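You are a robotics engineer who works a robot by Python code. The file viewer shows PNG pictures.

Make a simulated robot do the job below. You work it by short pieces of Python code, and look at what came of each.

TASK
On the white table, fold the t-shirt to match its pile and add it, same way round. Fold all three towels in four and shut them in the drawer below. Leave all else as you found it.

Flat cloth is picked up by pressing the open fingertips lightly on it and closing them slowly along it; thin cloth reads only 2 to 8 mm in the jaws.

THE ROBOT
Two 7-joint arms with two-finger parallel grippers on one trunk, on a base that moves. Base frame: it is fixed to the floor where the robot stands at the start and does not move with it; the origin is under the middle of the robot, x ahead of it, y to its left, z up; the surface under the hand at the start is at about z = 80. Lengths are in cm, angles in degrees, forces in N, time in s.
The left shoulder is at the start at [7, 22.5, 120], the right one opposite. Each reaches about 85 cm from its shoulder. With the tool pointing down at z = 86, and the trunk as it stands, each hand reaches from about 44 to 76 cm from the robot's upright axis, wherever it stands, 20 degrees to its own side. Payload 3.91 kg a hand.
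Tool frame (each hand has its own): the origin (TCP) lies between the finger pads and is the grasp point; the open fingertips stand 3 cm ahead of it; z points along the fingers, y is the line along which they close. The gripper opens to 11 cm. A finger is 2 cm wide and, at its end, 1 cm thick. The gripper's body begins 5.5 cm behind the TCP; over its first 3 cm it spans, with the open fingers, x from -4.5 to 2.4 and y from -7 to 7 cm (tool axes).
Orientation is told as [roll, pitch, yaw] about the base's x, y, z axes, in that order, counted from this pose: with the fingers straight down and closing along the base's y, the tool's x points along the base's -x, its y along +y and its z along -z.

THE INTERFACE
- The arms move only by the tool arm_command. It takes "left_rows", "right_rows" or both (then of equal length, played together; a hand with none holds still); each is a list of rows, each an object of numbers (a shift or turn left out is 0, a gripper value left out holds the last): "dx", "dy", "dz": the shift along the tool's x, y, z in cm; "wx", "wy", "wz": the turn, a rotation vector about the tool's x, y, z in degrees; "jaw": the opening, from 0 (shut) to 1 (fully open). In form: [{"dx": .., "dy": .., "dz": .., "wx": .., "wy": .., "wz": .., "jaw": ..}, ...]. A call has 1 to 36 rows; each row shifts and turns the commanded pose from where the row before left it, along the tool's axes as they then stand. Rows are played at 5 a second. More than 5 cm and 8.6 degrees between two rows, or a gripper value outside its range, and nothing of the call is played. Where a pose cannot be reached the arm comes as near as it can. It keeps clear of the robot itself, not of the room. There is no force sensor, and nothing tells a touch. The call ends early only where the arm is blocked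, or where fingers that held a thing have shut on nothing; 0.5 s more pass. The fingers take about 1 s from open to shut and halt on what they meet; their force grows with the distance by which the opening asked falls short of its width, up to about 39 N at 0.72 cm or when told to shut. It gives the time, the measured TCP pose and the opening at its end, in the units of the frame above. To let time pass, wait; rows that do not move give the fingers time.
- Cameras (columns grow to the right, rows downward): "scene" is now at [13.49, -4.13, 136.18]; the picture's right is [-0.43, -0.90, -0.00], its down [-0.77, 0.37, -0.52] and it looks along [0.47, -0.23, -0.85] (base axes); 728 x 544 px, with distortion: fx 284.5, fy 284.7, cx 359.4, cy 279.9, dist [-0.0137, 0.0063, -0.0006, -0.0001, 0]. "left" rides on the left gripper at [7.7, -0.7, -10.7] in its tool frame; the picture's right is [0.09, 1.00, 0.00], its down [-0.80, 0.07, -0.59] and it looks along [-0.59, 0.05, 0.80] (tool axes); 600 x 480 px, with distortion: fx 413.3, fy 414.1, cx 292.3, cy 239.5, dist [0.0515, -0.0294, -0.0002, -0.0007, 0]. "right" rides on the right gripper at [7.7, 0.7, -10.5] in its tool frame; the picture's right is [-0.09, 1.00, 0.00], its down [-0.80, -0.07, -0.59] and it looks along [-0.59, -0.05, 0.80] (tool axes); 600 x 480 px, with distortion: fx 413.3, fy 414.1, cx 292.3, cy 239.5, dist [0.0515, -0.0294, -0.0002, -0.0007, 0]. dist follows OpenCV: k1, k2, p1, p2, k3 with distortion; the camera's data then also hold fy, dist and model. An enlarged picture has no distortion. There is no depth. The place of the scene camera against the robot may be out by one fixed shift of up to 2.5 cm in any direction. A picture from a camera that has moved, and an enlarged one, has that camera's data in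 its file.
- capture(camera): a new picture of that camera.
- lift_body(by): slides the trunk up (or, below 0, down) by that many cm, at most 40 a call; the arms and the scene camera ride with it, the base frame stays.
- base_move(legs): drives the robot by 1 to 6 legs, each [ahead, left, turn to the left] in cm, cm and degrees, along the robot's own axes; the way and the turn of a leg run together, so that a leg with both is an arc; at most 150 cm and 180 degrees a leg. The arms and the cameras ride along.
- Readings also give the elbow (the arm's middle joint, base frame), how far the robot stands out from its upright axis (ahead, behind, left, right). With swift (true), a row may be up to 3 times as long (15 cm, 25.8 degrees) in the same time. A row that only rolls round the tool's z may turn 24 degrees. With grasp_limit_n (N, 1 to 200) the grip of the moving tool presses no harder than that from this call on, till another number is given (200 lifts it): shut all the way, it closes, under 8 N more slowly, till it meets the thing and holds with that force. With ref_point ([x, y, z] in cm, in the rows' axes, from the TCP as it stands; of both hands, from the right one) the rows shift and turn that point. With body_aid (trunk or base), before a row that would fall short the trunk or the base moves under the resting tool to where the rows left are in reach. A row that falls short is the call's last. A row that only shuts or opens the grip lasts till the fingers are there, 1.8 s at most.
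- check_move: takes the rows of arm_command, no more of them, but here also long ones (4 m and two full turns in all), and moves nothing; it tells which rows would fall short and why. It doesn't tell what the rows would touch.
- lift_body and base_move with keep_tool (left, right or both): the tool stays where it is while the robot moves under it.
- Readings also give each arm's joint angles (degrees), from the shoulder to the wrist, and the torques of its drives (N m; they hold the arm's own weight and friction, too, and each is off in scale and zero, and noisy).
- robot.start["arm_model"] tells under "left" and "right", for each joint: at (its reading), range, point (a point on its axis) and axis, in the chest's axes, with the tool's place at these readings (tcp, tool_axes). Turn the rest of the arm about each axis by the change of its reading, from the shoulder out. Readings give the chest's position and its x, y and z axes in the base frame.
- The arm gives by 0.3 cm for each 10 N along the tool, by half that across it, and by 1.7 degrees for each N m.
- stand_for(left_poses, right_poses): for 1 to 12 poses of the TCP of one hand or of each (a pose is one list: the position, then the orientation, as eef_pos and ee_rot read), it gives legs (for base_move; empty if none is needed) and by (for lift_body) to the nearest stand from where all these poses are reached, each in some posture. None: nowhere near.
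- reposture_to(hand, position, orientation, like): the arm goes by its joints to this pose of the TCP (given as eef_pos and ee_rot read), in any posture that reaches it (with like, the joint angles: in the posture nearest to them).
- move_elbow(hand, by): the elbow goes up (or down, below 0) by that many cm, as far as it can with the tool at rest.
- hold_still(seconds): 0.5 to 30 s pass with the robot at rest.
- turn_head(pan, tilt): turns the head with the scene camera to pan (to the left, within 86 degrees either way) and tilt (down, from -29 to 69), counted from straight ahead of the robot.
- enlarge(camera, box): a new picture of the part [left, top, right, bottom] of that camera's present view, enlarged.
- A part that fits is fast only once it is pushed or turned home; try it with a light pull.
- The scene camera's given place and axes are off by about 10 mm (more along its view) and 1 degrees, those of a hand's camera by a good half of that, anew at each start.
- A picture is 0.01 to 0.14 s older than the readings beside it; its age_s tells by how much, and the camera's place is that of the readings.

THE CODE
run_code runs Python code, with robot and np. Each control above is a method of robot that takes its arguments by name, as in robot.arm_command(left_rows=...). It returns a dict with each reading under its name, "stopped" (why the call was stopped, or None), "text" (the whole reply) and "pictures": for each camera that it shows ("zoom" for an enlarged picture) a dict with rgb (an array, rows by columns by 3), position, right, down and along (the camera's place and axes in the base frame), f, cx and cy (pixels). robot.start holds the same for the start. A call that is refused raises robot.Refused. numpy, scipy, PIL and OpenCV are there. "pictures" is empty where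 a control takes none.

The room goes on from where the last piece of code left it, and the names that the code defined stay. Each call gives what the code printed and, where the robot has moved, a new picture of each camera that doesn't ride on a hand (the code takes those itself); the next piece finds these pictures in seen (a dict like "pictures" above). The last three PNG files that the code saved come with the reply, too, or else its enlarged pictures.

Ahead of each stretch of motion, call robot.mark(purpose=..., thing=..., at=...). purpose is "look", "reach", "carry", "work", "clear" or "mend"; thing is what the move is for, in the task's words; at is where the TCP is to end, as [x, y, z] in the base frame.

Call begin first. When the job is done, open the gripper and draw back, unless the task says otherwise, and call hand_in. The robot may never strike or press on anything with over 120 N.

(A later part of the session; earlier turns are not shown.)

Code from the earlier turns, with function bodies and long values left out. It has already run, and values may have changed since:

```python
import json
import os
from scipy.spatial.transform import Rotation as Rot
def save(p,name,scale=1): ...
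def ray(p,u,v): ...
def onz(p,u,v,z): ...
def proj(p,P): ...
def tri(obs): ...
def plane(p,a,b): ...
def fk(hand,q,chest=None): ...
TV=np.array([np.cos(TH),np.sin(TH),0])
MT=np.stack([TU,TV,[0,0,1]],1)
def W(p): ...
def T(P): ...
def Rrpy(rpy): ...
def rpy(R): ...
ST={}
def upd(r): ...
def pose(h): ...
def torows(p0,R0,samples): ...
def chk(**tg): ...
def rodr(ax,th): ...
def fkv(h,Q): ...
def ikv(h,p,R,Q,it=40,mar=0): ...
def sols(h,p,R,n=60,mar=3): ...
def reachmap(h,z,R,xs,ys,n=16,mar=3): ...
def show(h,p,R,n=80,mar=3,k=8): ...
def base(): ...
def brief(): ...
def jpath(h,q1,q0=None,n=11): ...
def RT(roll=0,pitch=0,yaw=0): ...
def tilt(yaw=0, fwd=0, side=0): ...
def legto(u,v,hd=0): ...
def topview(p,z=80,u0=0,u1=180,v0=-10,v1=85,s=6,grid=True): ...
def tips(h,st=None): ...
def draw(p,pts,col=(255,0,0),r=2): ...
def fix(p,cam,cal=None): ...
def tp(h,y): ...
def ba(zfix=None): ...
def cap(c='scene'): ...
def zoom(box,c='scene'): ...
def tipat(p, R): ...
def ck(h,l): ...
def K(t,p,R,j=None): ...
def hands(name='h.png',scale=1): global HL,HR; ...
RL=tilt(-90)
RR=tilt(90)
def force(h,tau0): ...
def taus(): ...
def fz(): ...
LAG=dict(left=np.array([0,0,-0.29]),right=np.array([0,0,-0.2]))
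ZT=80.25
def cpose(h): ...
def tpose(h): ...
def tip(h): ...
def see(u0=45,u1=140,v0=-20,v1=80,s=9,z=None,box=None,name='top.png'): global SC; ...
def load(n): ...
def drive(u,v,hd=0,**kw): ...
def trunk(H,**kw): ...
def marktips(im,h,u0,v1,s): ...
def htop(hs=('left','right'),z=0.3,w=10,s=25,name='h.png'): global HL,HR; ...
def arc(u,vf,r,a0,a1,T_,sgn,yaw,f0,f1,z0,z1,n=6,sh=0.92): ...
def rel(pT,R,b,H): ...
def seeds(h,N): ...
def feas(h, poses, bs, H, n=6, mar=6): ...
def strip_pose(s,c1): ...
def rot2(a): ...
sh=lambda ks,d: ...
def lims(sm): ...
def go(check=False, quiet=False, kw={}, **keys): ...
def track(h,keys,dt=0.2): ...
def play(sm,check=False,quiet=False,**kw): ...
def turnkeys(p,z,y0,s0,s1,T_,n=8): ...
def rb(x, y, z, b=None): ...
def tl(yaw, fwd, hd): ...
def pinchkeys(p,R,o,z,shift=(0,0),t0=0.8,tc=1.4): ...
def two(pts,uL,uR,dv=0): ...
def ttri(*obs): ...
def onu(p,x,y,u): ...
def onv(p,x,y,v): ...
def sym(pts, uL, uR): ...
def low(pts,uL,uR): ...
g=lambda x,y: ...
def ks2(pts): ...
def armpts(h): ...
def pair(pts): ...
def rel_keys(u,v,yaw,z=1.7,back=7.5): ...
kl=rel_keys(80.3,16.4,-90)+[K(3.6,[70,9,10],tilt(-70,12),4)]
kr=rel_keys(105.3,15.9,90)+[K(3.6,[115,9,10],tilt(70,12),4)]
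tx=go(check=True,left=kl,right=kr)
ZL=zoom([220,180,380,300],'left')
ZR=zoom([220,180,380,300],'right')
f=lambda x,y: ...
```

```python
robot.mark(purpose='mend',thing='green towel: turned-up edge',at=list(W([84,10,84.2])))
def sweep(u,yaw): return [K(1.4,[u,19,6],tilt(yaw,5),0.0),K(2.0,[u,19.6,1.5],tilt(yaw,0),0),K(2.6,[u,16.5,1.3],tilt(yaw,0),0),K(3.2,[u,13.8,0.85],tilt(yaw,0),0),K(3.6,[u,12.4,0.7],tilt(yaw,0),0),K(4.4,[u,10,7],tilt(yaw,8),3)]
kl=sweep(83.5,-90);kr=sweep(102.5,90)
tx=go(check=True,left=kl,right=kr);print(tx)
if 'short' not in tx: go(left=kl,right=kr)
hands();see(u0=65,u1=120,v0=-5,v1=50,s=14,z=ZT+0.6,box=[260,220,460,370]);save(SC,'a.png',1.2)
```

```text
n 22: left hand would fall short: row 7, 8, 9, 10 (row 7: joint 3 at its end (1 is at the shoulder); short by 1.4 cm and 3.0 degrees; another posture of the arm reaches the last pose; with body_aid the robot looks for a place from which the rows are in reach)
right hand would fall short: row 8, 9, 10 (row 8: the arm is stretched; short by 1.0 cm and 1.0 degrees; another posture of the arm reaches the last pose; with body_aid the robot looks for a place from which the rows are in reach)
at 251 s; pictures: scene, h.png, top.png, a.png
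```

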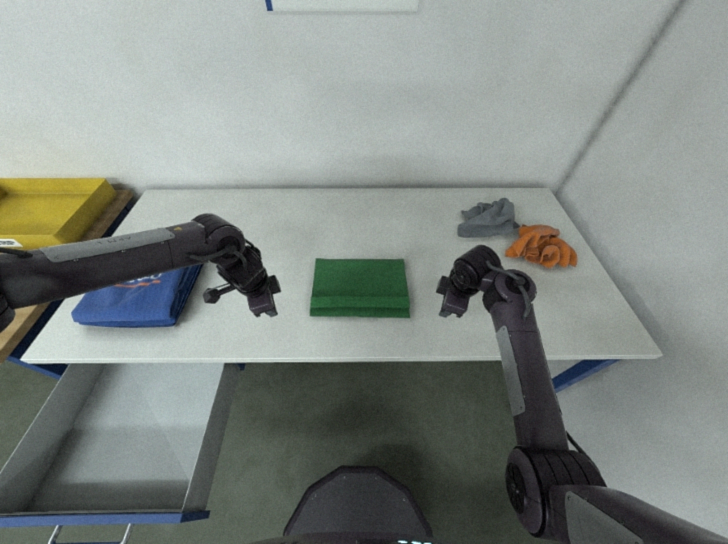

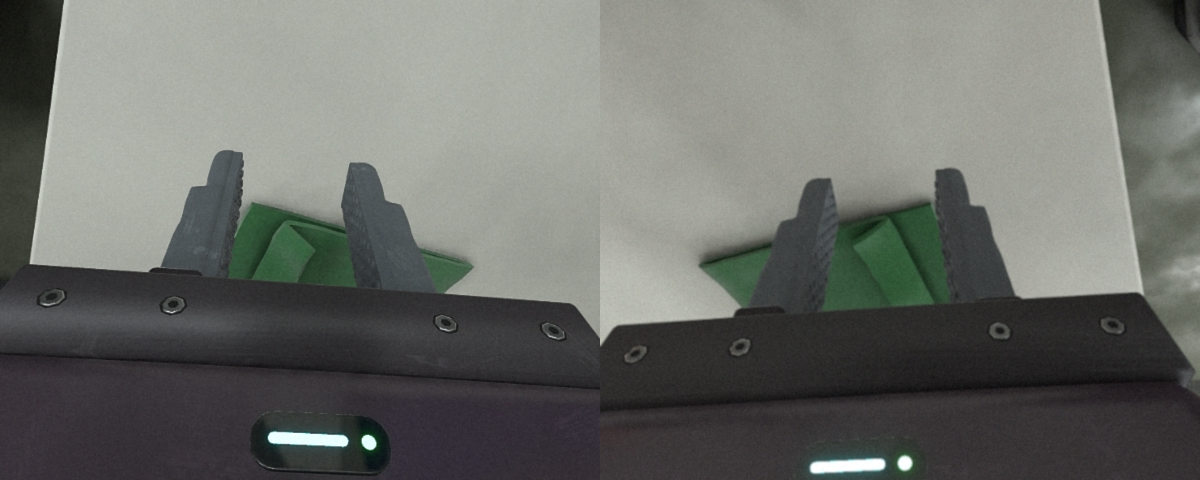

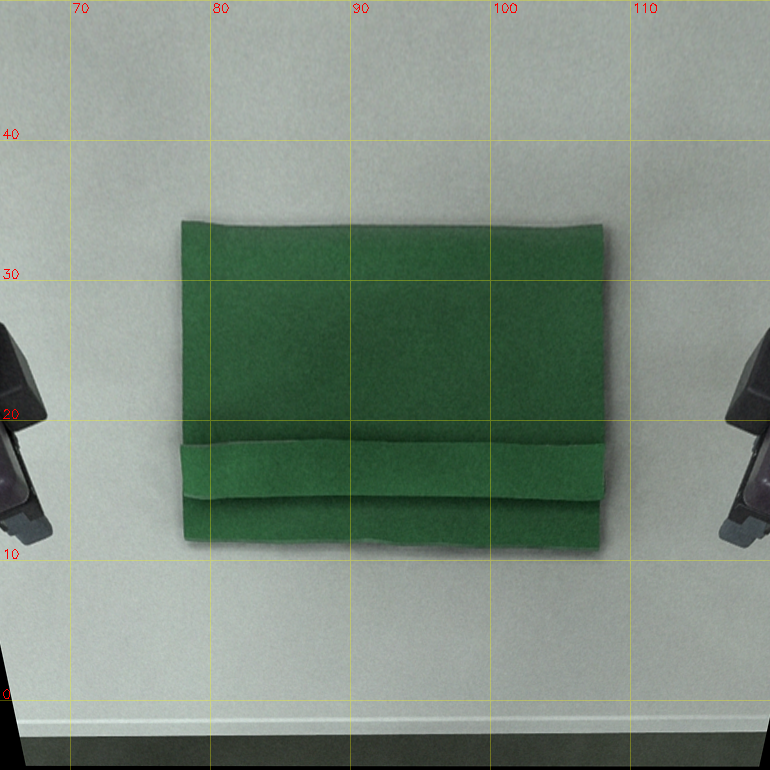

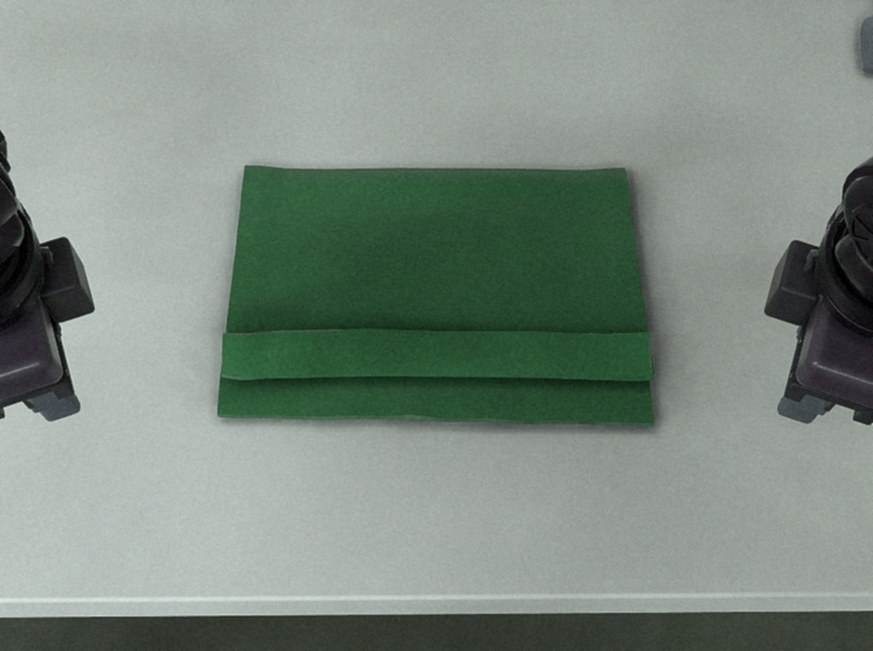

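```python
def side(yaw,s): return Rot.from_rotvec(TV*np.radians(s)).as_matrix()@tilt(yaw)   # fingers lean toward -u by s
print(MT.T@side(0,45)[:,2])
def foldposes(v,yaw,u0=80.7,uf=93,smax=48):
    o=[]
    for p,s in(((u0,v,0),0),((uf-3,v,9),20),((uf+9,v,4),smax),((uf+16,v,3),30)):
        R=side(yaw,s);o.append((tipat(p,R),R))
    return o
bs=[(u,v,hd) for u in range(105,145,5) for v in(-26,-22,-18,-14,-10) for hd in(35,45,55,65)]
for H in(138,133):
    okL=feas('left',foldposes(14.3,0),bs,H,n=8);okR=feas('right',foldposes(31.3,180),bs,H,n=8)
    print(H,[b for b,o in zip(bs,okL.all(1)&okR.all(1)) if o])
```

```text
[-0.71  0.   -0.71]
138 []
133 []
at 251 s; pictures: none, as the robot has not moved
```

```python
bs=[(u,v,hd) for u in range(100,160,5) for v in(-26,-22,-18,-14,-10) for hd in(25,35,45,55,65,75)]
for H in(140,133):
  for smax in(48,35):
    okL=feas('left',foldposes(14.3,0,smax=smax),bs,H,n=8,mar=3);okR=feas('right',foldposes(31.3,180,smax=smax),bs,H,n=8,mar=3)
    A=np.c_[okL,okR];print(H,smax,A.sum(0),[(b,a.astype(int).tolist()) for b,a in zip(bs,A) if a.sum()==A.sum(1).max()][:8])
    print('  first two',[b for b,a in zip(bs,A) if a[[0,1,4,5]].all()][::4][:12]);print('  last three',[b for b,a in zip(bs,A) if a[[1,2,3,5,6,7]].all()][::2][:12])
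```

```text
140 48 [156 245  77 126 121 253 279 332] [((120, -26, 25), [1, 1, 1, 1, 0, 1, 1, 1]), ((120, -22, 25), [1, 1, 1, 1, 0, 1, 1, 1]), ((120, -18, 25), [1, 1, 1, 1, 0, 1, 1, 1]), ((120, -14, 25), [1, 1, 1, 1, 0, 1, 1, 1]), ((125, -18, 25), [1, 1, 1, 1, 0, 1, 1, 1]), ((125, -14, 25), [1, 1, 1, 1, 0, 1, 1, 1]), ((130, -14, 35), [1, 1, 1, 1, 0, 1, 1, 1]), ((130, -10, 25), [1, 1, 1, 1, 0, 1, 1, 1])]
  first two [(100, -26, 35), (100, -14, 25), (100, -10, 45), (105, -18, 35), (105, -14, 45), (105, -10, 55), (110, -18, 45), (110, -14, 55), (110, -10, 45), (115, -18, 55), (115, -10, 35), (115, -10, 75)]
  last three [(120, -26, 25), (120, -18, 25), (125, -18, 25), (130, -14, 35), (130, -10, 35), (150, -10, 65)]
140 35 [151 244 134 128 121 255 312 332] [((115, -22, 25), [1, 1, 1, 1, 0, 1, 1, 1]), ((115, -10, 35), [1, 1, 1, 0, 1, 1, 1, 1]), ((120, -26, 25), [1, 1, 1, 1, 0, 1, 1, 1]), ((120, -22, 25), [1, 1, 1, 1, 0, 1, 1, 1]), ((120, -22, 35), [1, 1, 1, 1, 0, 1, 1, 1]), ((120, -18, 25), [1, 1, 1, 1, 0, 1, 1, 1]), ((120, -18, 35), [1, 1, 1, 1, 0, 1, 1, 1]), ((120, -10, 25), [1, 1, 1, 1, 0, 1, 1, 1])]
  first two [(100, -26, 35), (100, -14, 25), (100, -10, 45), (105, -18, 35), (105, -10, 25), (110, -26, 45), (110, -18, 55), (110, -14, 65), (110, -10, 55), (115, -14, 65), (115, -10, 65), (120, -14, 65)]
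  last three [(115, -22, 25), (120, -22, 25), (120, -18, 25), (120, -10, 25), (125, -22, 25), (125, -18, 25), (125, -14, 25), (125, -14, 45), (125, -10, 35), (130, -22, 35), (130, -18, 35), (130, -10, 25)]
133 48 [181 240  95 155 150 260 306 338] [((115, -26, 25), [1, 1, 1, 1, 0, 1, 1, 1]), ((120, -26, 25), [1, 1, 1, 1, 0, 1, 1, 1]), ((120, -22, 35), [1, 1, 1, 1, 0, 1, 1, 1]), ((125, -26, 25), [1, 1, 1, 1, 0, 1, 1, 1]), ((125, -22, 35), [1, 1, 1, 1, 0, 1, 1, 1]), ((130, -26, 35), [1, 1, 1, 1, 0, 1, 1, 1]), ((130, -22, 35), [1, 1, 1, 1, 0, 1, 1, 1]), ((130, -22, 45), [1, 1, 1, 1, 0, 1, 1, 1])]
  first two [(100, -26, 25), (105, -26, 35), (105, -18, 35), (110, -26, 45), (110, -18, 25), (110, -10, 35), (115, -22, 45), (115, -18, 55), (115, -10, 55), (120, -14, 45), (125, -18, 55), (125, -10, 75)]
  last three [(115, -26, 25), (120, -22, 35), (125, -22, 35), (130, -22, 35), (130, -18, 35), (135, -22, 45), (135, -18, 45), (135, -10, 45), (145, -18, 55), (150, -14, 65)]
133 35 [183 240 166 152 150 265 330 340] [((115, -26, 25), [1, 1, 1, 1, 0, 1, 1, 1]), ((115, -22, 25), [1, 1, 1, 1, 0, 1, 1, 1]), ((115, -18, 35), [1, 1, 1, 0, 1, 1, 1, 1]), ((115, -18, 45), [1, 1, 1, 0, 1, 1, 1, 1]), ((120, -26, 25), [1, 1, 1, 1, 0, 1, 1, 1]), ((120, -22, 25), [1, 1, 1, 1, 0, 1, 1, 1]), ((120, -22, 35), [1, 1, 1, 1, 0, 1, 1, 1]), ((120, -18, 25), [1, 1, 1, 1, 0, 1, 1, 1])]
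  first two [(100, -26, 25), (105, -22, 25), (105, -18, 45), (110, -26, 45), (110, -18, 25), (110, -14, 35), (115, -26, 45), (115, -18, 45), (115, -14, 65), (115, -10, 65), (120, -14, 45), (120, -10, 55)]
  last three [(115, -26, 25), (120, -26, 25), (120, -22, 35), (120, -18, 35), (125, -26, 35), (125, -22, 35), (125, -18, 25), (125, -18, 45), (125, -14, 35), (125, -10, 45), (130, -26, 45), (130, -22, 45)]
at 251 s; pictures: none, as the robot has not moved
```

```python
drive(93,-32,0)
tx=go(check=True,left=kl,right=kr);print(tx)
if 'short' not in tx: go(left=kl,right=kr)
hands();see(u0=65,u1=120,v0=-5,v1=50,s=14,z=ZT+0.6,box=[250,260,470,425]);save(SC,'a.png',1.2)
```

```text
t 252.8 base uv [ 93.48 -31.74] hd 0.0 chest z 138.08 stopped None
  left T [70.63 23.41 93.32] rpyT [ 11.1  -4.  -70.2] open 4.0 q [  75   40 -102   80  -56  -16   58]
  right T [115.72  23.79  93.15] rpyT [-11.1  -4.2  70.8] open 4.0 q [ 15   4   4  83 -40 -84 -35]
n 22: every row is in reach
t 257.7 base uv [ 93.48 -31.76] hd 0.0 chest z 138.09 stopped None
  left T [83.45  9.59 90.2 ] rpyT [  8.1  -0.1 -90. ] open 3.05 q [  69   30 -106   97  -61  -29   63]
  right T [102.48   9.54  90.21] rpyT [-8.1  0.2 90. ] open 3.0 q [ -3   6 -18 100 -42 -87 -29]
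at 258 s; pictures: scene, h.png, top.png, a.png
```

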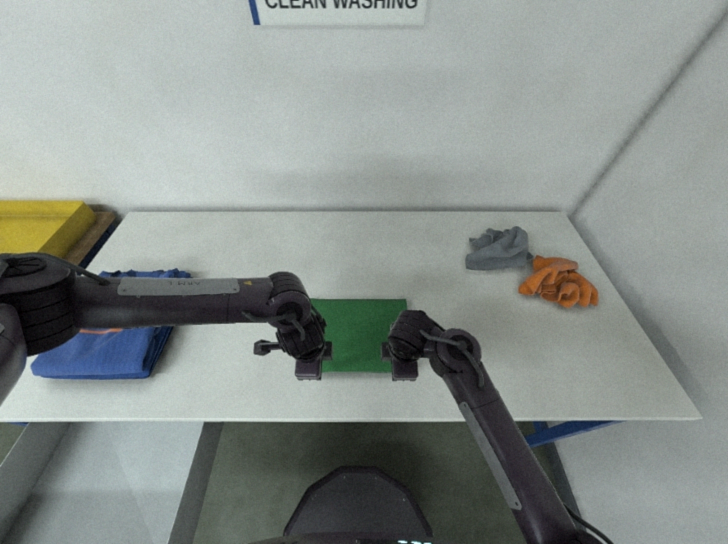

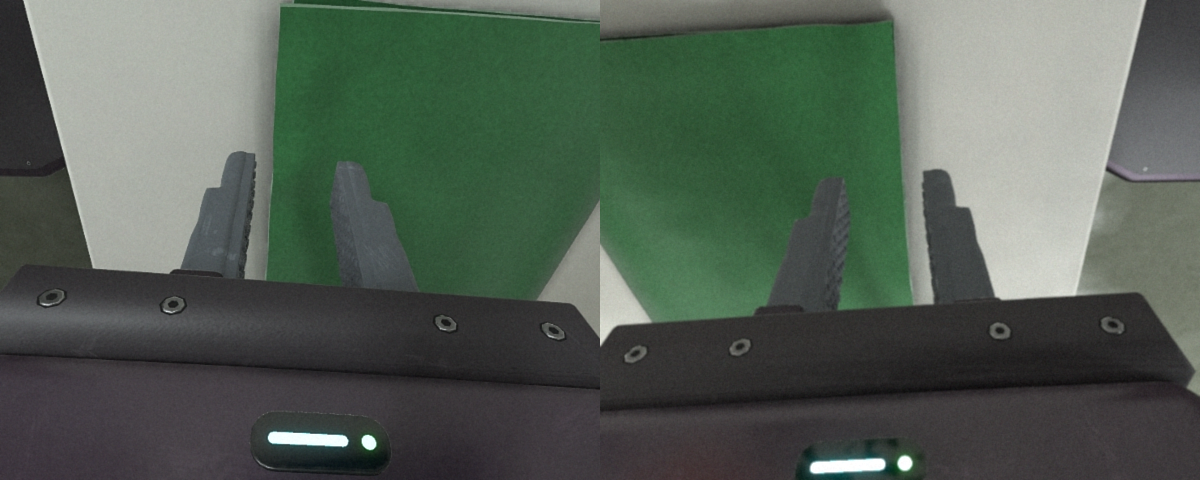

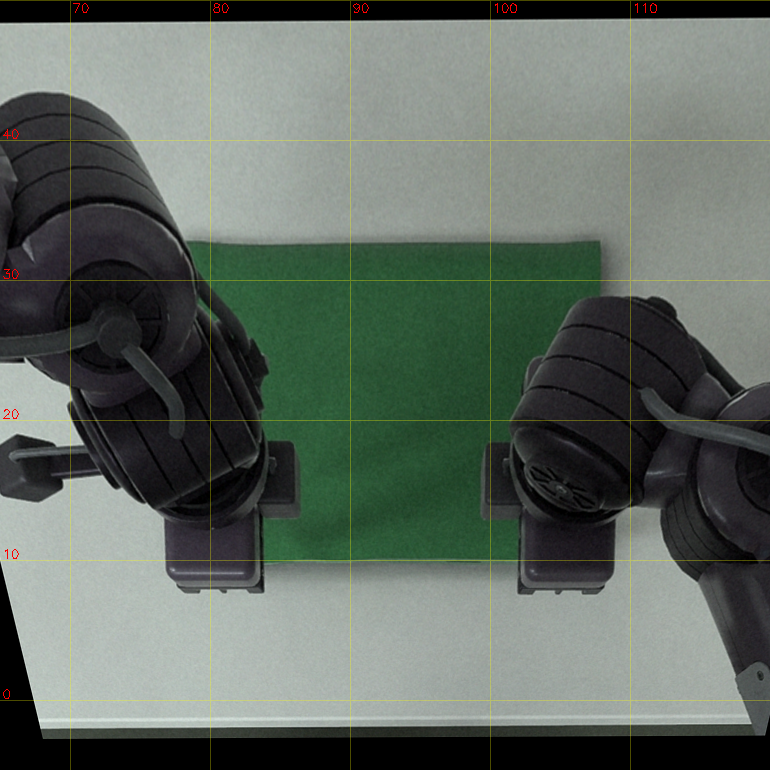

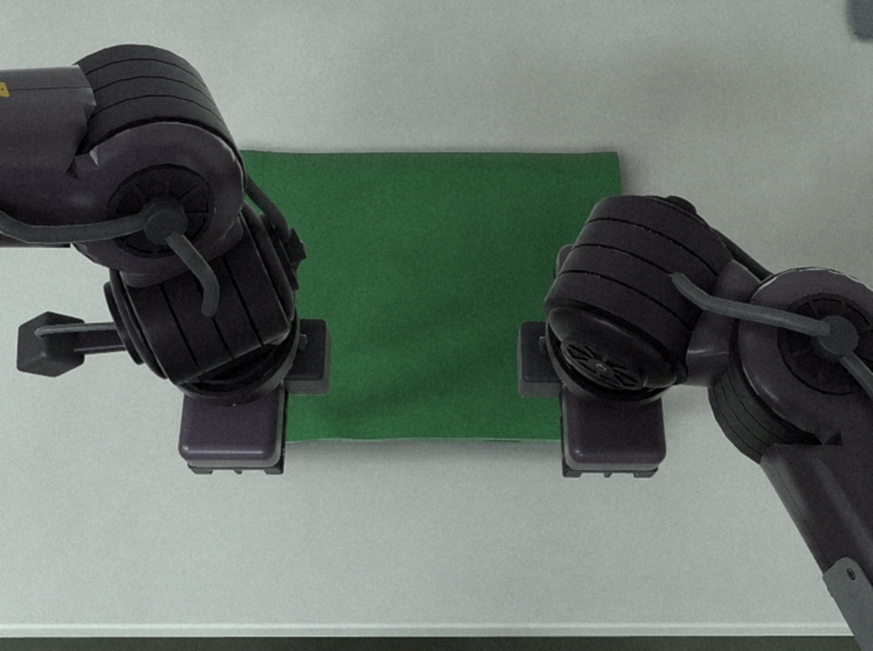

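```python
robot.mark(purpose='work',thing='green towel: turn a quarter',at=list(W([93,16.7,83.3])))
kl=[K(1.6,[68,22,9],tilt(-90,10),4)]
kr=[K(1.0,[98,16,6],tilt(50),7),K(2.0,[93,21.3,2.5],tilt(0),10),K(2.6,[93,21.3,0.1],tilt(0),10),K(2.8,[93,21.3,0.1],tilt(0),10),K(5.4,[93,16.7,0.1],tilt(90),10)]
tx=go(check=True,left=kl,right=kr);print(tx)
if 'short' not in tx: go(left=kl,right=kr)
print(tip('right'))
hands();see(u0=65,u1=120,v0=-5,v1=50,s=14,z=ZT+0.6,box=[250,260,470,425])
```

```text
n 31: every row is in reach
t 265.4 base uv [ 93.47 -31.75] hd 0.0 chest z 138.12 stopped None
  left T [68.11 21.47 92.23] rpyT [  9.8   0.  -90.2] open 3.95 q [  77   43 -108   82  -54  -12   38]
  right T [92.89 16.87 83.67] rpyT [-0.1 -0.5 89.6] open 10.0 q [ 32  -2 -38  51 -55 -68  -2]
[92.86 16.87  0.42]
at 265 s; pictures: scene, h.png, top.png
```

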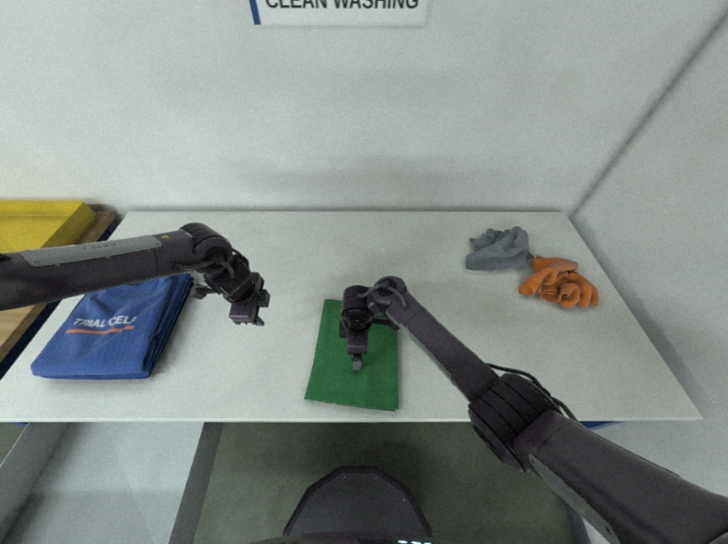

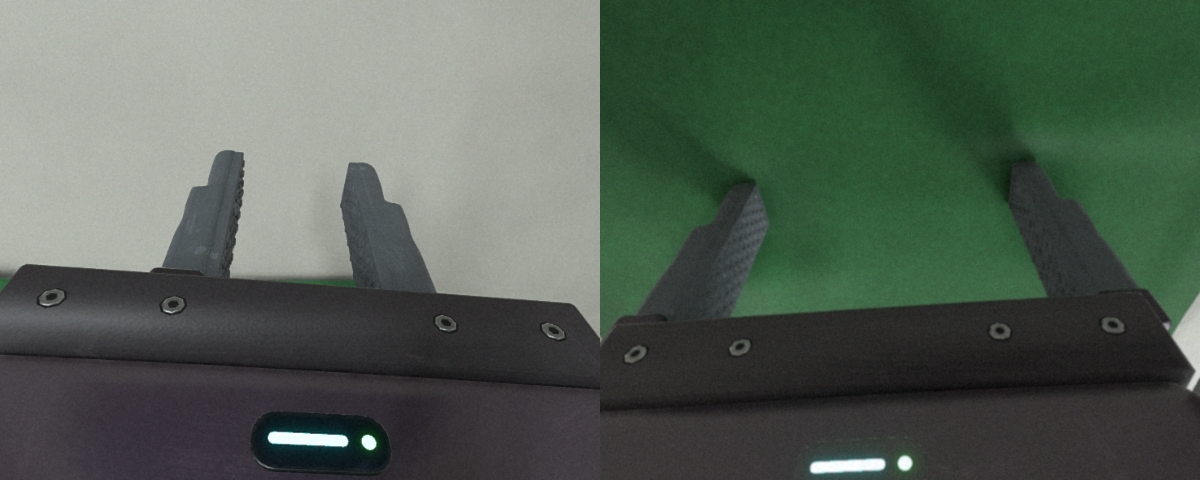

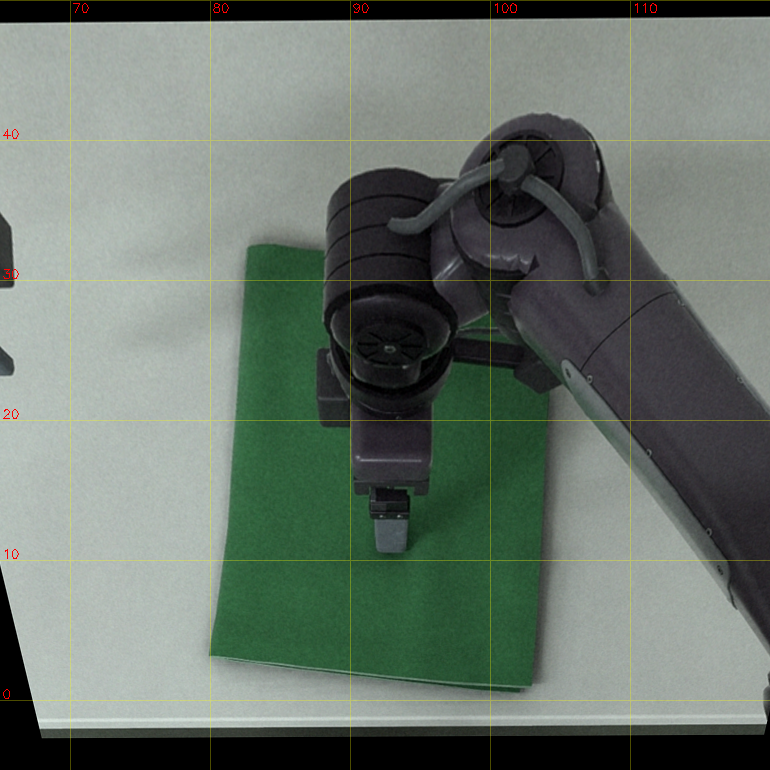

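```python
class Fr:
    # a frame on the table: origin at the middle of the near edge, s away from me, w to the right
    def __init__(s,nl,nr,ang=None):
        s.o=(np.array(nl,float)+nr)/2; e=np.array(nr,float)-nl; s.W=np.linalg.norm(e)
        s.a=np.degrees(np.arctan2(e[1],e[0])) if ang is None else ang
        s.e=rot2(s.a)@[1,0]; s.d=rot2(s.a)@[0,1]
    def p(s,w,d,z): return np.r_[s.o+w*s.e+d*s.d,z]
    def R(s,h,f): return tl(s.a+(-90 if h=='left' else 90),f,s.a)
    def loc(s,p): q=np.array(p[:2])-s.o; return np.array([q@s.e,q@s.d])
    def keys(s,pts,wl,wr,dl=0,dr=0):  # (t, s, z, lean, opening)
        return dict(left=[K(t,s.p(wl,d+dl,z),s.R('left',f),o) for t,d,z,f,o in pts],right=[K(t,s.p(wr,d+dr,z),s.R('right',f),o) for t,d,z,f,o in pts])
F=Fr((80.2,3.1),(103,1.0),-5)
robot.mark(purpose='reach',thing='green towel, far corners',at=list(W(F.p(-8.8,27.2,83.3))))
ks=F.keys([(1.8,27.2,2.2,0,3.8)],-8.8,8.8)
ks['right']=[K(0.5,tip('right')+[0,0,2.5],tilt(90),10)]+ks['right']
print(go(check=True,**{h:v+F.keys([(2.6,27.2,0,0,3.8),(3.2,25,0,0,0),(4,15,10,25,0),(5,4.8,2.6,45,0),(6,4.3,1.8,5,5),(7,-2,1.4,0,5)],-8.8,8.8)[h] for h,v in ks.items()}))
```

```text
n 36: left hand would fall short: row 8, 9, 10, 12 (row 8: joint 3 at its end (1 is at the shoulder); short by 1.0 cm and 1.0 degrees; another posture of the arm reaches the last pose; with body_aid the robot looks for a place from which the rows are in reach)
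at 265 s; pictures: scene
```

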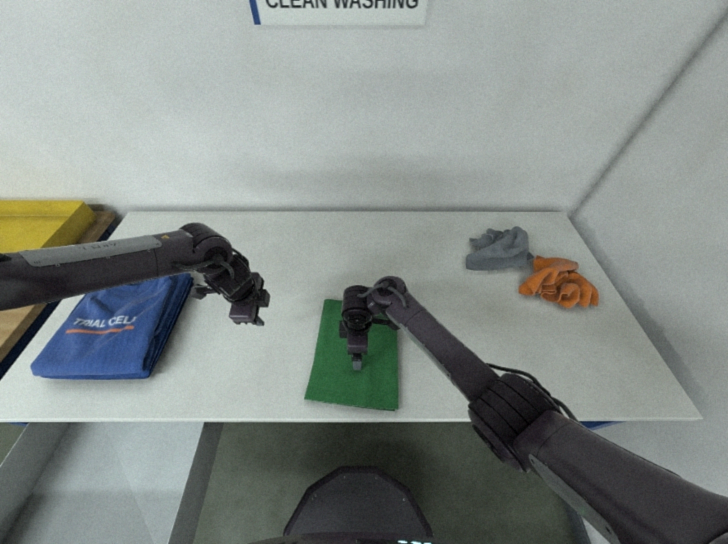

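```python
Rl=F.R('left',8);pt=tipat(F.p(-14,26,8),Rl)
x,y=rel(pt,Rl,np.r_[T(np.r_[base()[:2],0])[:2],base()[2]+33.4],138.1)
Q,err,P=ikv('left',x,y,np.array([[30,0,0,60,-10,-80,-70.]]));print(Q,err)
xx,RR_,P=jpath('left',Q[0]);print(xx.round(0))
try:
    r=upd(robot.reposture_to(hand='left',position=list(W(pt)),orientation=list(rpy(Rl)),like=[float(q) for q in Q[0]]));LAG['left']=np.zeros(3);brief()
except robot.Refused as e: print(e)
print(go(check=True,**{h:v+F.keys([(2.6,27.2,0,0,3.8),(3.2,25,0,0,0),(4,15,10,25,0),(5,4.8,2.6,45,0),(6,4.3,1.8,5,5),(7,-2,1.4,0,5)],-8.8,8.8)[h] for h,v in ks.items()}))
```

```text
[[ 28.3   -2.28 -10.01  60.61 -12.47 -80.87 -72.47]] [0.]
[[ 53.  25. -46.]
 [ 58.  19. -43.]
 [ 62.  13. -41.]
 [ 65.   9. -38.]
 [ 67.   6. -35.]
 [ 69.   6. -34.]
 [ 70.   6. -33.]
 [ 70.   8. -34.]
 [ 68.  10. -37.]
 [ 65.  12. -42.]
 [ 60.  13. -47.]]
t 269.2 base uv [ 93.49 -31.75] hd 0.0 chest z 138.12 stopped None
  left T [79.93 28.74 91.28] rpyT [  8.3  -0.1 -95.1] open 3.95 q [ 27  -2 -10  63 -15 -81 -71]
  right T [92.95 16.85 83.67] rpyT [-0.1 -0.5 89.8] open 10.0 q [ 32  -2 -38  51 -55 -68  -2]
n 36: left hand would fall short: row 11, 12 (row 11: the arm is stretched; short by 0.8 cm and 0.0 degrees; another posture of the arm reaches the last pose; with body_aid the robot looks for a place from which the rows are in reach)
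at 269 s; pictures: scene
```

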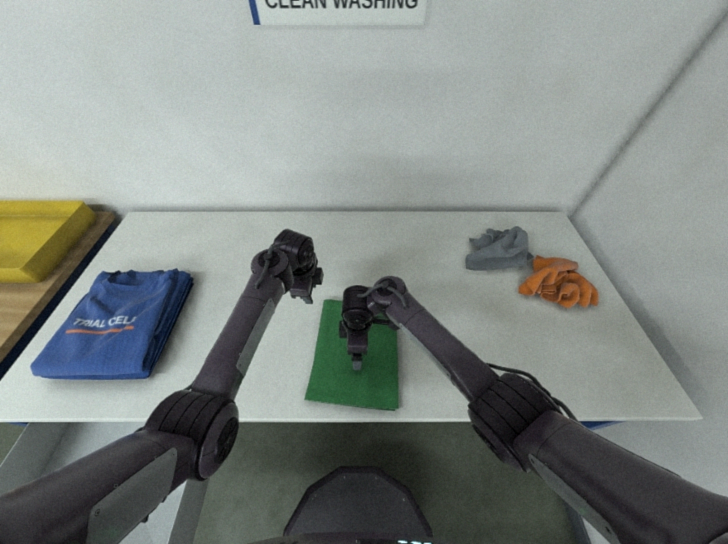

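```python
c=tip('right')[:2]; c2=c+[0,-0.9]
o=c2+rot2(5)@(F.o-c); F=Fr(o-[11.4,0],o+[11.4,0],0); print(F.o)
ks=F.keys([(2.6,27.2,2.2,0,3.8)],-8.8,8.8)
ks['right']=[K(0.8,np.r_[c2,0.1],tilt(95),10),K(1.3,np.r_[c2,2.8],tilt(95),10)]+ks['right']
ks['left']=[(1.0,None,None,None)]+ks['left']
go(**ks)
htop(z=0.6);see(u0=65,u1=120,v0=-5,v1=50,s=14,z=ZT+0.6,box=[250,260,470,425])
```

```text
[92.9   1.09]
t 273.0 base uv [ 93.49 -31.75] hd 0.0 chest z 138.12 stopped None
  left T [84.1  28.39 85.4 ] rpyT [ -0.2  -0.1 -90. ] open 3.95 q [ 38  -7 -13  37  -9 -75 -67]
  right T [101.88  28.14  85.39] rpyT [ 0.3  0.5 90.3] open 3.8 q [ 52  -4 -32  18 -46 -58 -26]
at 273 s; pictures: scene, h.png, top.png
```

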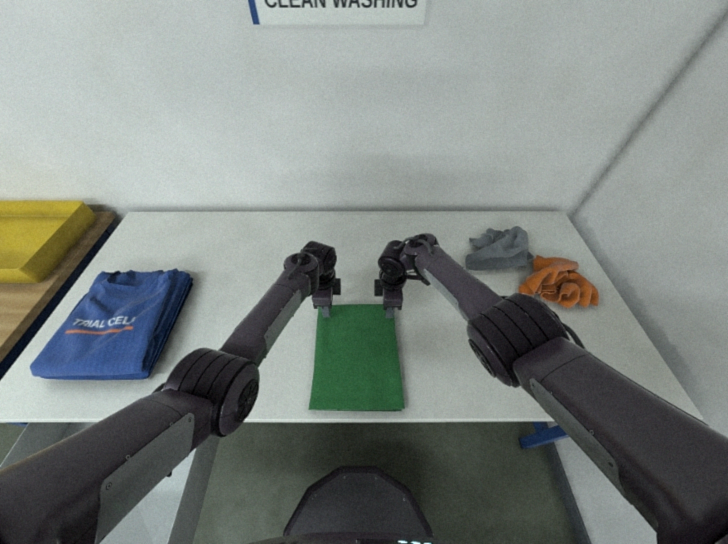

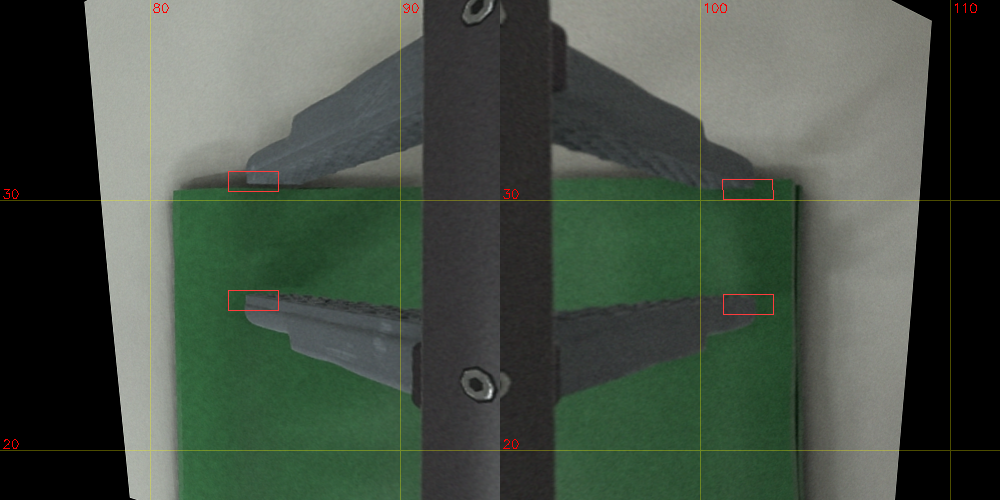

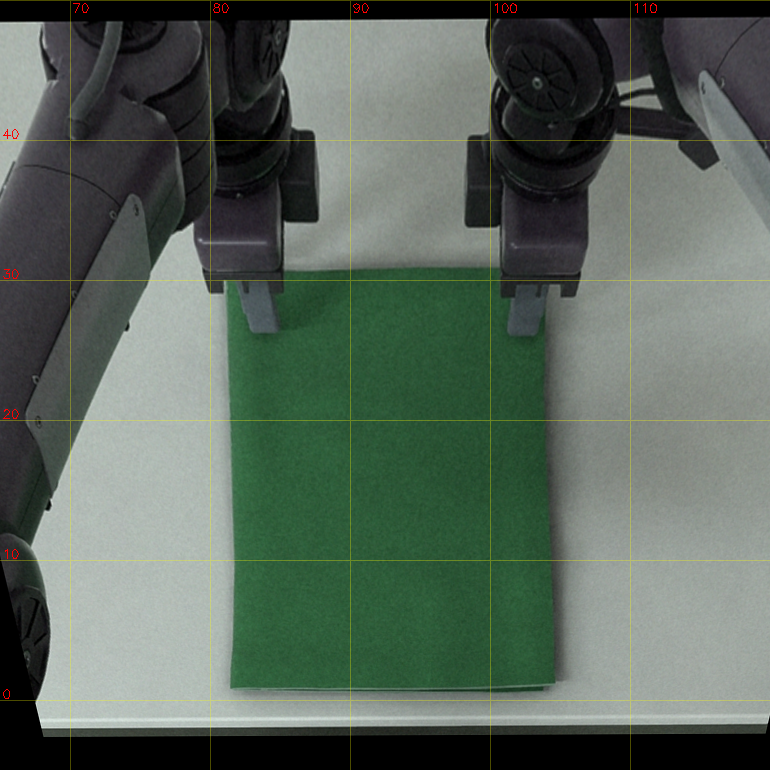

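```python
t0=taus()
go(left=pinchkeys([83.6,27.6],RL,3.9,0.1,(0,-1.5)),right=pinchkeys([101.4,28.0],RR,3.8,0.1,(0,-1.45)))
fz()
def foldkeys(F,wl,wr,s0,s1,dl=0,dr=0,zend=2.3,f1=45,T_=3.4,n=8,sh=0.97):
    c=(s0+s1)/2;r=(s0-s1)/2;L=[];R_=[]
    for i in range(1,n+1):
        s=i/n;a=np.pi*s;d=c+r*np.cos(a);z=0.6+sh*r*np.sin(a)+(zend-0.6)*s**2
        mix=lambda w:w[0]+(w[1]-w[0])*s
        L.append(K(round(T_*s,2),F.p(mix(wl),d+mix(dl),z),F.R('left',f1*s),0));R_.append(K(round(T_*s,2),F.p(mix(wr),d+mix(dr),z),F.R('right',f1*s),0))
    return dict(left=L,right=R_)
F=Fr((81.5,0.8),(104.3,1.0),0)
a=F.loc(tip('left'));b=F.loc(tip('right'));print(a,b)
robot.mark(purpose='work',thing='green towel: second fold',at=list(W(F.p(-8.8,5,85))))
if min(ST['left_opening'],ST['right_opening'])>0.6:
    go(**foldkeys(F,(a[0],a[0]+0.45),(b[0],b[0]+0.45),25.4,5.1,(a[1]-25.4,0),(b[1]-25.4,0)))
hands('a.png');htop(z=0.6)
```

```text
t 282.3 base uv [ 93.48 -31.74] hd 0.0 chest z 138.06 stopped None
  left T [83.64 26.17 83.71] rpyT [  0.1   0.  -89.9] open 0.75 q [ 32  -6 -14  43  -9 -75 -66]
  right T [101.21  26.64  83.76] rpyT [-0.5 -0.3 90. ] open 0.82 q [ 44  -2 -29  28 -42 -62 -29]
[(0.46, array([-0.2,  1. ,  5.5]), 0.75), (0.51, array([-0.8,  2.5,  6.4]), 0.82)]
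[-9.26 25.28] [ 8.29 25.77]
t 286.2 base uv [ 93.49 -31.75] hd 0.0 chest z 138.05 stopped None
  left T [84.01  3.58 84.9 ] rpyT [ 44.8   0.3 -90.2] open 0.6 q [ 12  34 -90  99  56 -49 -49]
  right T [101.69   3.6   85.08] rpyT [-44.6   0.   89.9] open 0.75 q [  55   25 -138  101   40  -72    5]
at 286 s; pictures: scene, a.png, h.png
```

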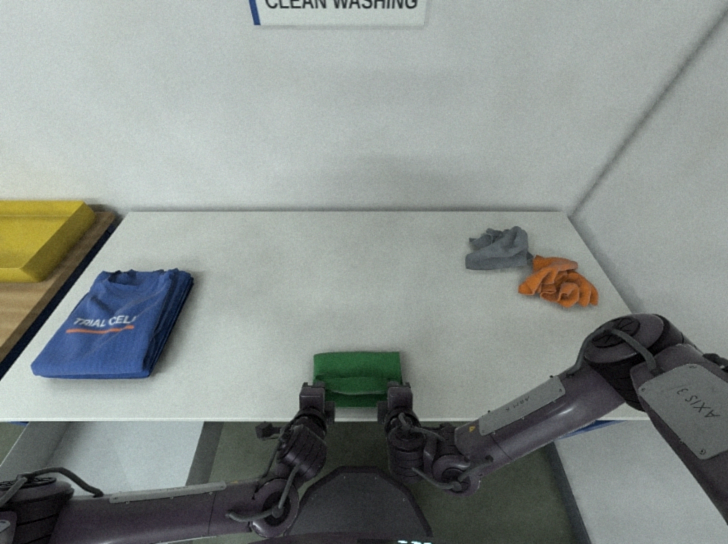

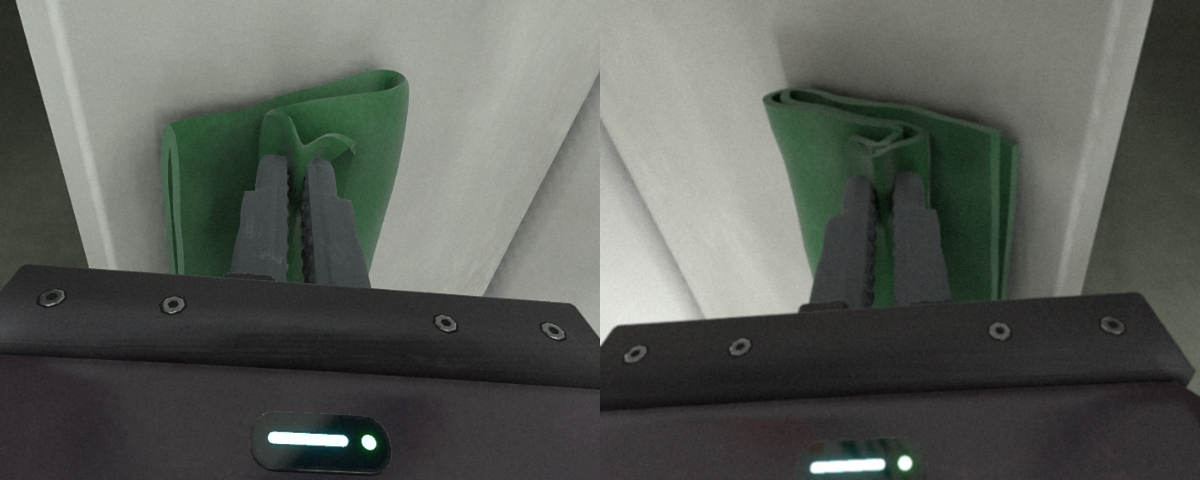

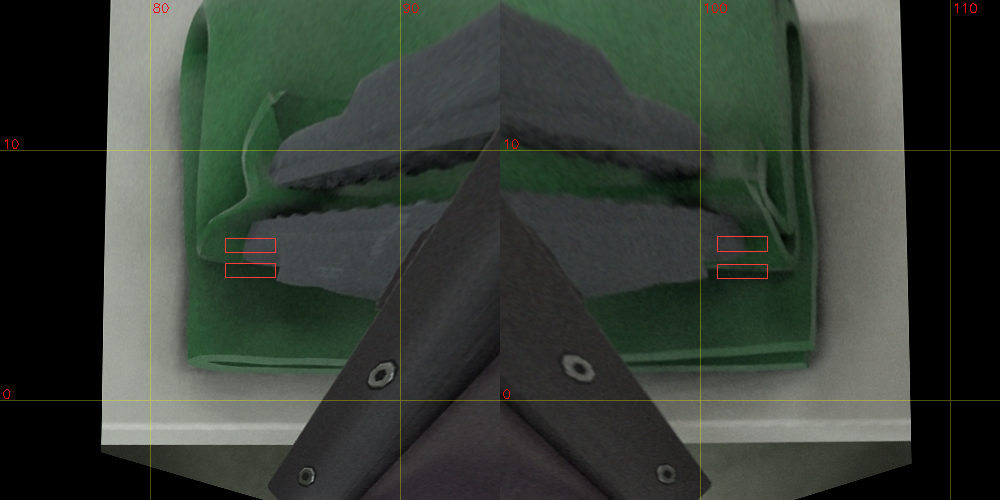

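```python
a=F.loc(tip('left'));b=F.loc(tip('right'))
robot.mark(purpose='clear',thing='green towel',at=list(W(F.p(-20,6,92))))
for f2 in(8,15,22):
    ks=F.keys([(0.6,5.2,2.9,35,3.5),(1.2,5.6,2.9,f2+5,6),(1.6,5.4,2.0+f2*0.04,f2,6),(2.2,1.8,1.6+f2*0.04,f2,5),(2.8,-0.8,1.2+f2*0.03,f2,3.5),(3.4,-1.5,6,f2+5,3.5)],a[0],b[0])
    ks['left']+=[K(4.6,F.p(-22,10,9),F.R('left',15),5)];ks['right']+=[K(4.6,F.p(22,16,9),F.R('right',15),5)]
    tx=go(check=True,**ks);print(f2,tx)
    if 'short' not in tx: go(**ks);break
hands();see(u0=65,u1=120,v0=-5,v1=30,s=18,z=ZT+1.2,box=[280,320,440,440]);save(SC,'a.png',1.2)
```

```text
8 n 24: every row is in reach
t 292.4 base uv [ 93.49 -31.75] hd 0.0 chest z 138.09 stopped None
  left T [70.89 10.2  92.21] rpyT [ 14.7   0.1 -90. ] open 5.0 q [-13   4   5 110 -38 -81 -56]
  right T [114.84  16.29  92.38] rpyT [-15.1   0.1  90.2] open 5.05 q [ 24  40 -38  94 -70 -51  17]
at 292 s; pictures: scene, h.png, top.png, a.png
```

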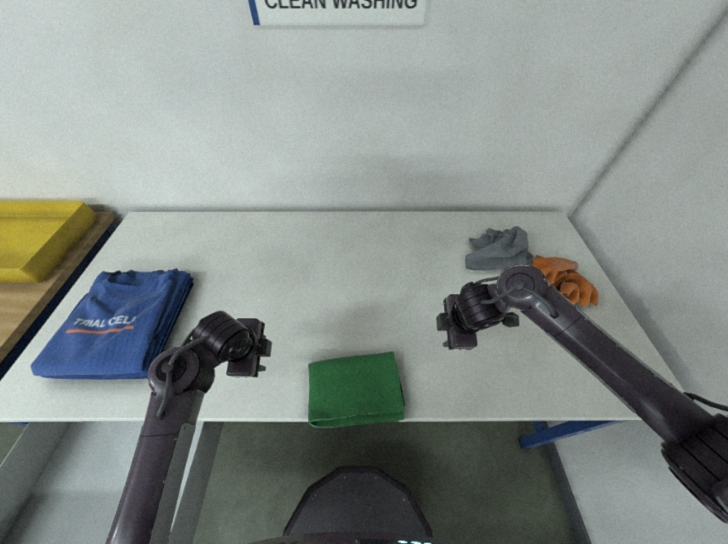

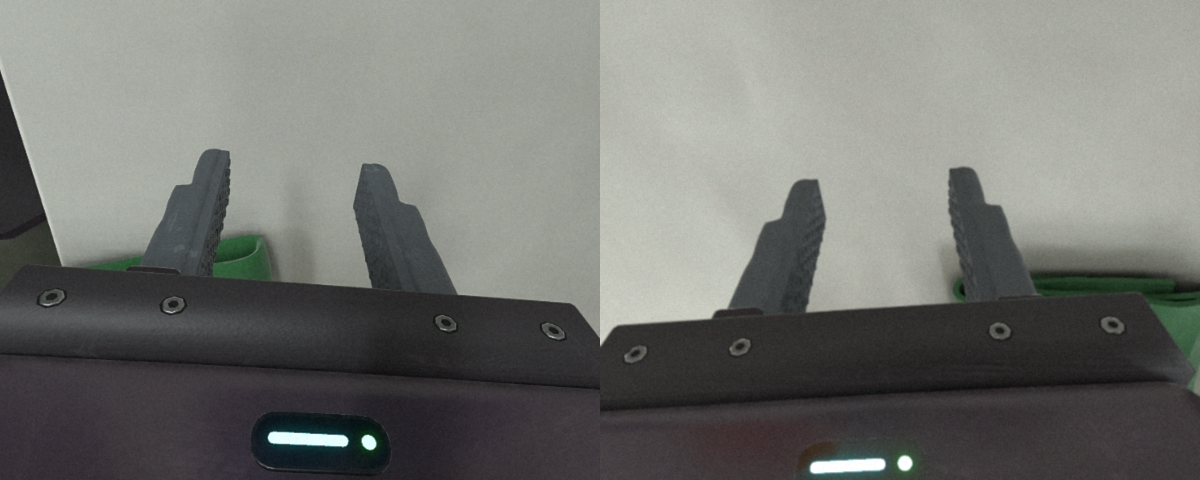

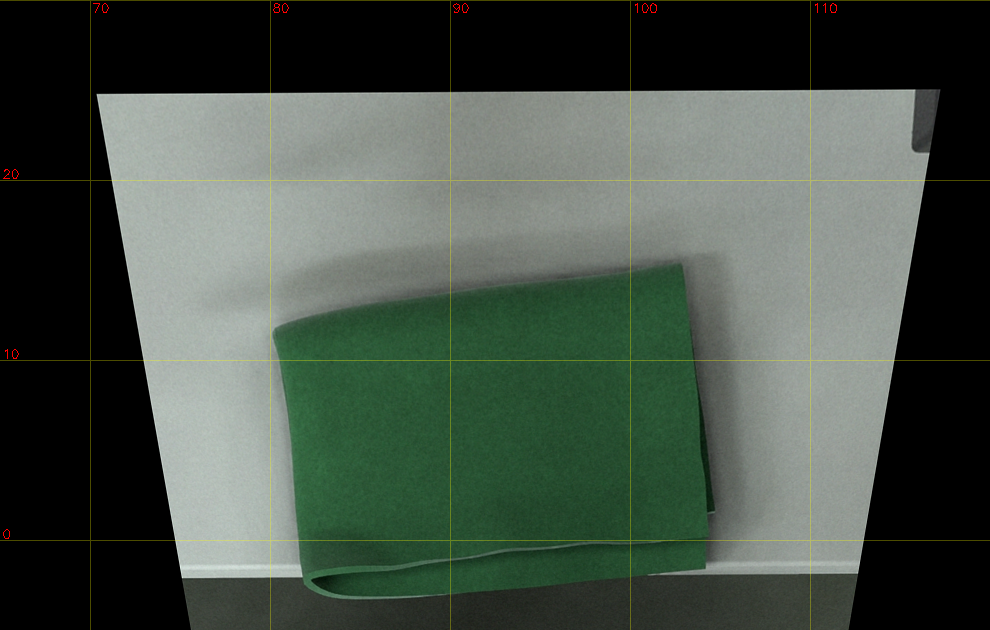

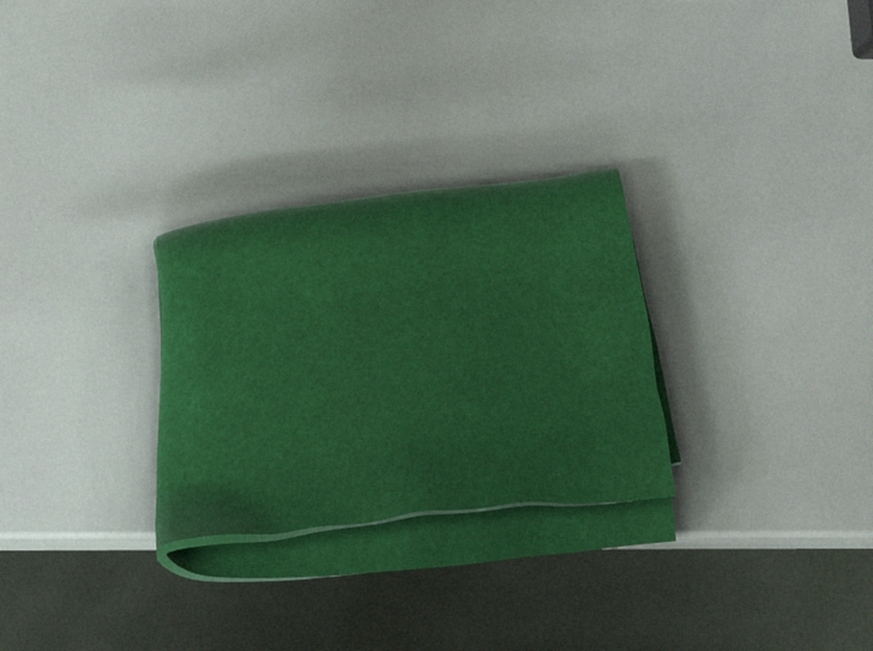

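```python
S=cap();Zq=zoom([0,400,260,544]);save(Zq,'b.png',1.3)
robot.mark(purpose='reach',thing='folded green towel',at=list(W([86,5.5,84])))
RG=tilt(6)
go(left=[K(2.4,[86,5.5,4.5],RG,7.5)])
htop(('left',),z=1.2,w=14,s=22);save(HL,'a.png',1.3)
# drawer floor from two stored views
for f_ in [f for f in sorted(os.listdir('pics')) if f.endswith('zoom.json')]:
    d=json.load(open('pics/'+f_));p=T(d['position'])
    if p[0]<60 and p[1]<-45: print(f_,p)
```

```text
t 296.8 base uv [ 93.49 -31.75] hd 0.0 chest z 138.09 stopped None
  left T [86.02  5.56 87.77] rpyT [ 0.  -0.3  6.2] open 7.6 q [ -7   4 -31  99  17 -91  20]
  right T [114.88  16.29  92.39] rpyT [-15.1   0.1  90.2] open 5.05 q [ 24  40 -38  94 -70 -51  17]
253_zoom.json [ 55.84 -51.76 145.28]
267_zoom.json [ 56.01 -51.86 145.28]
at 297 s; pictures: scene, b.png, h.png, a.png
```

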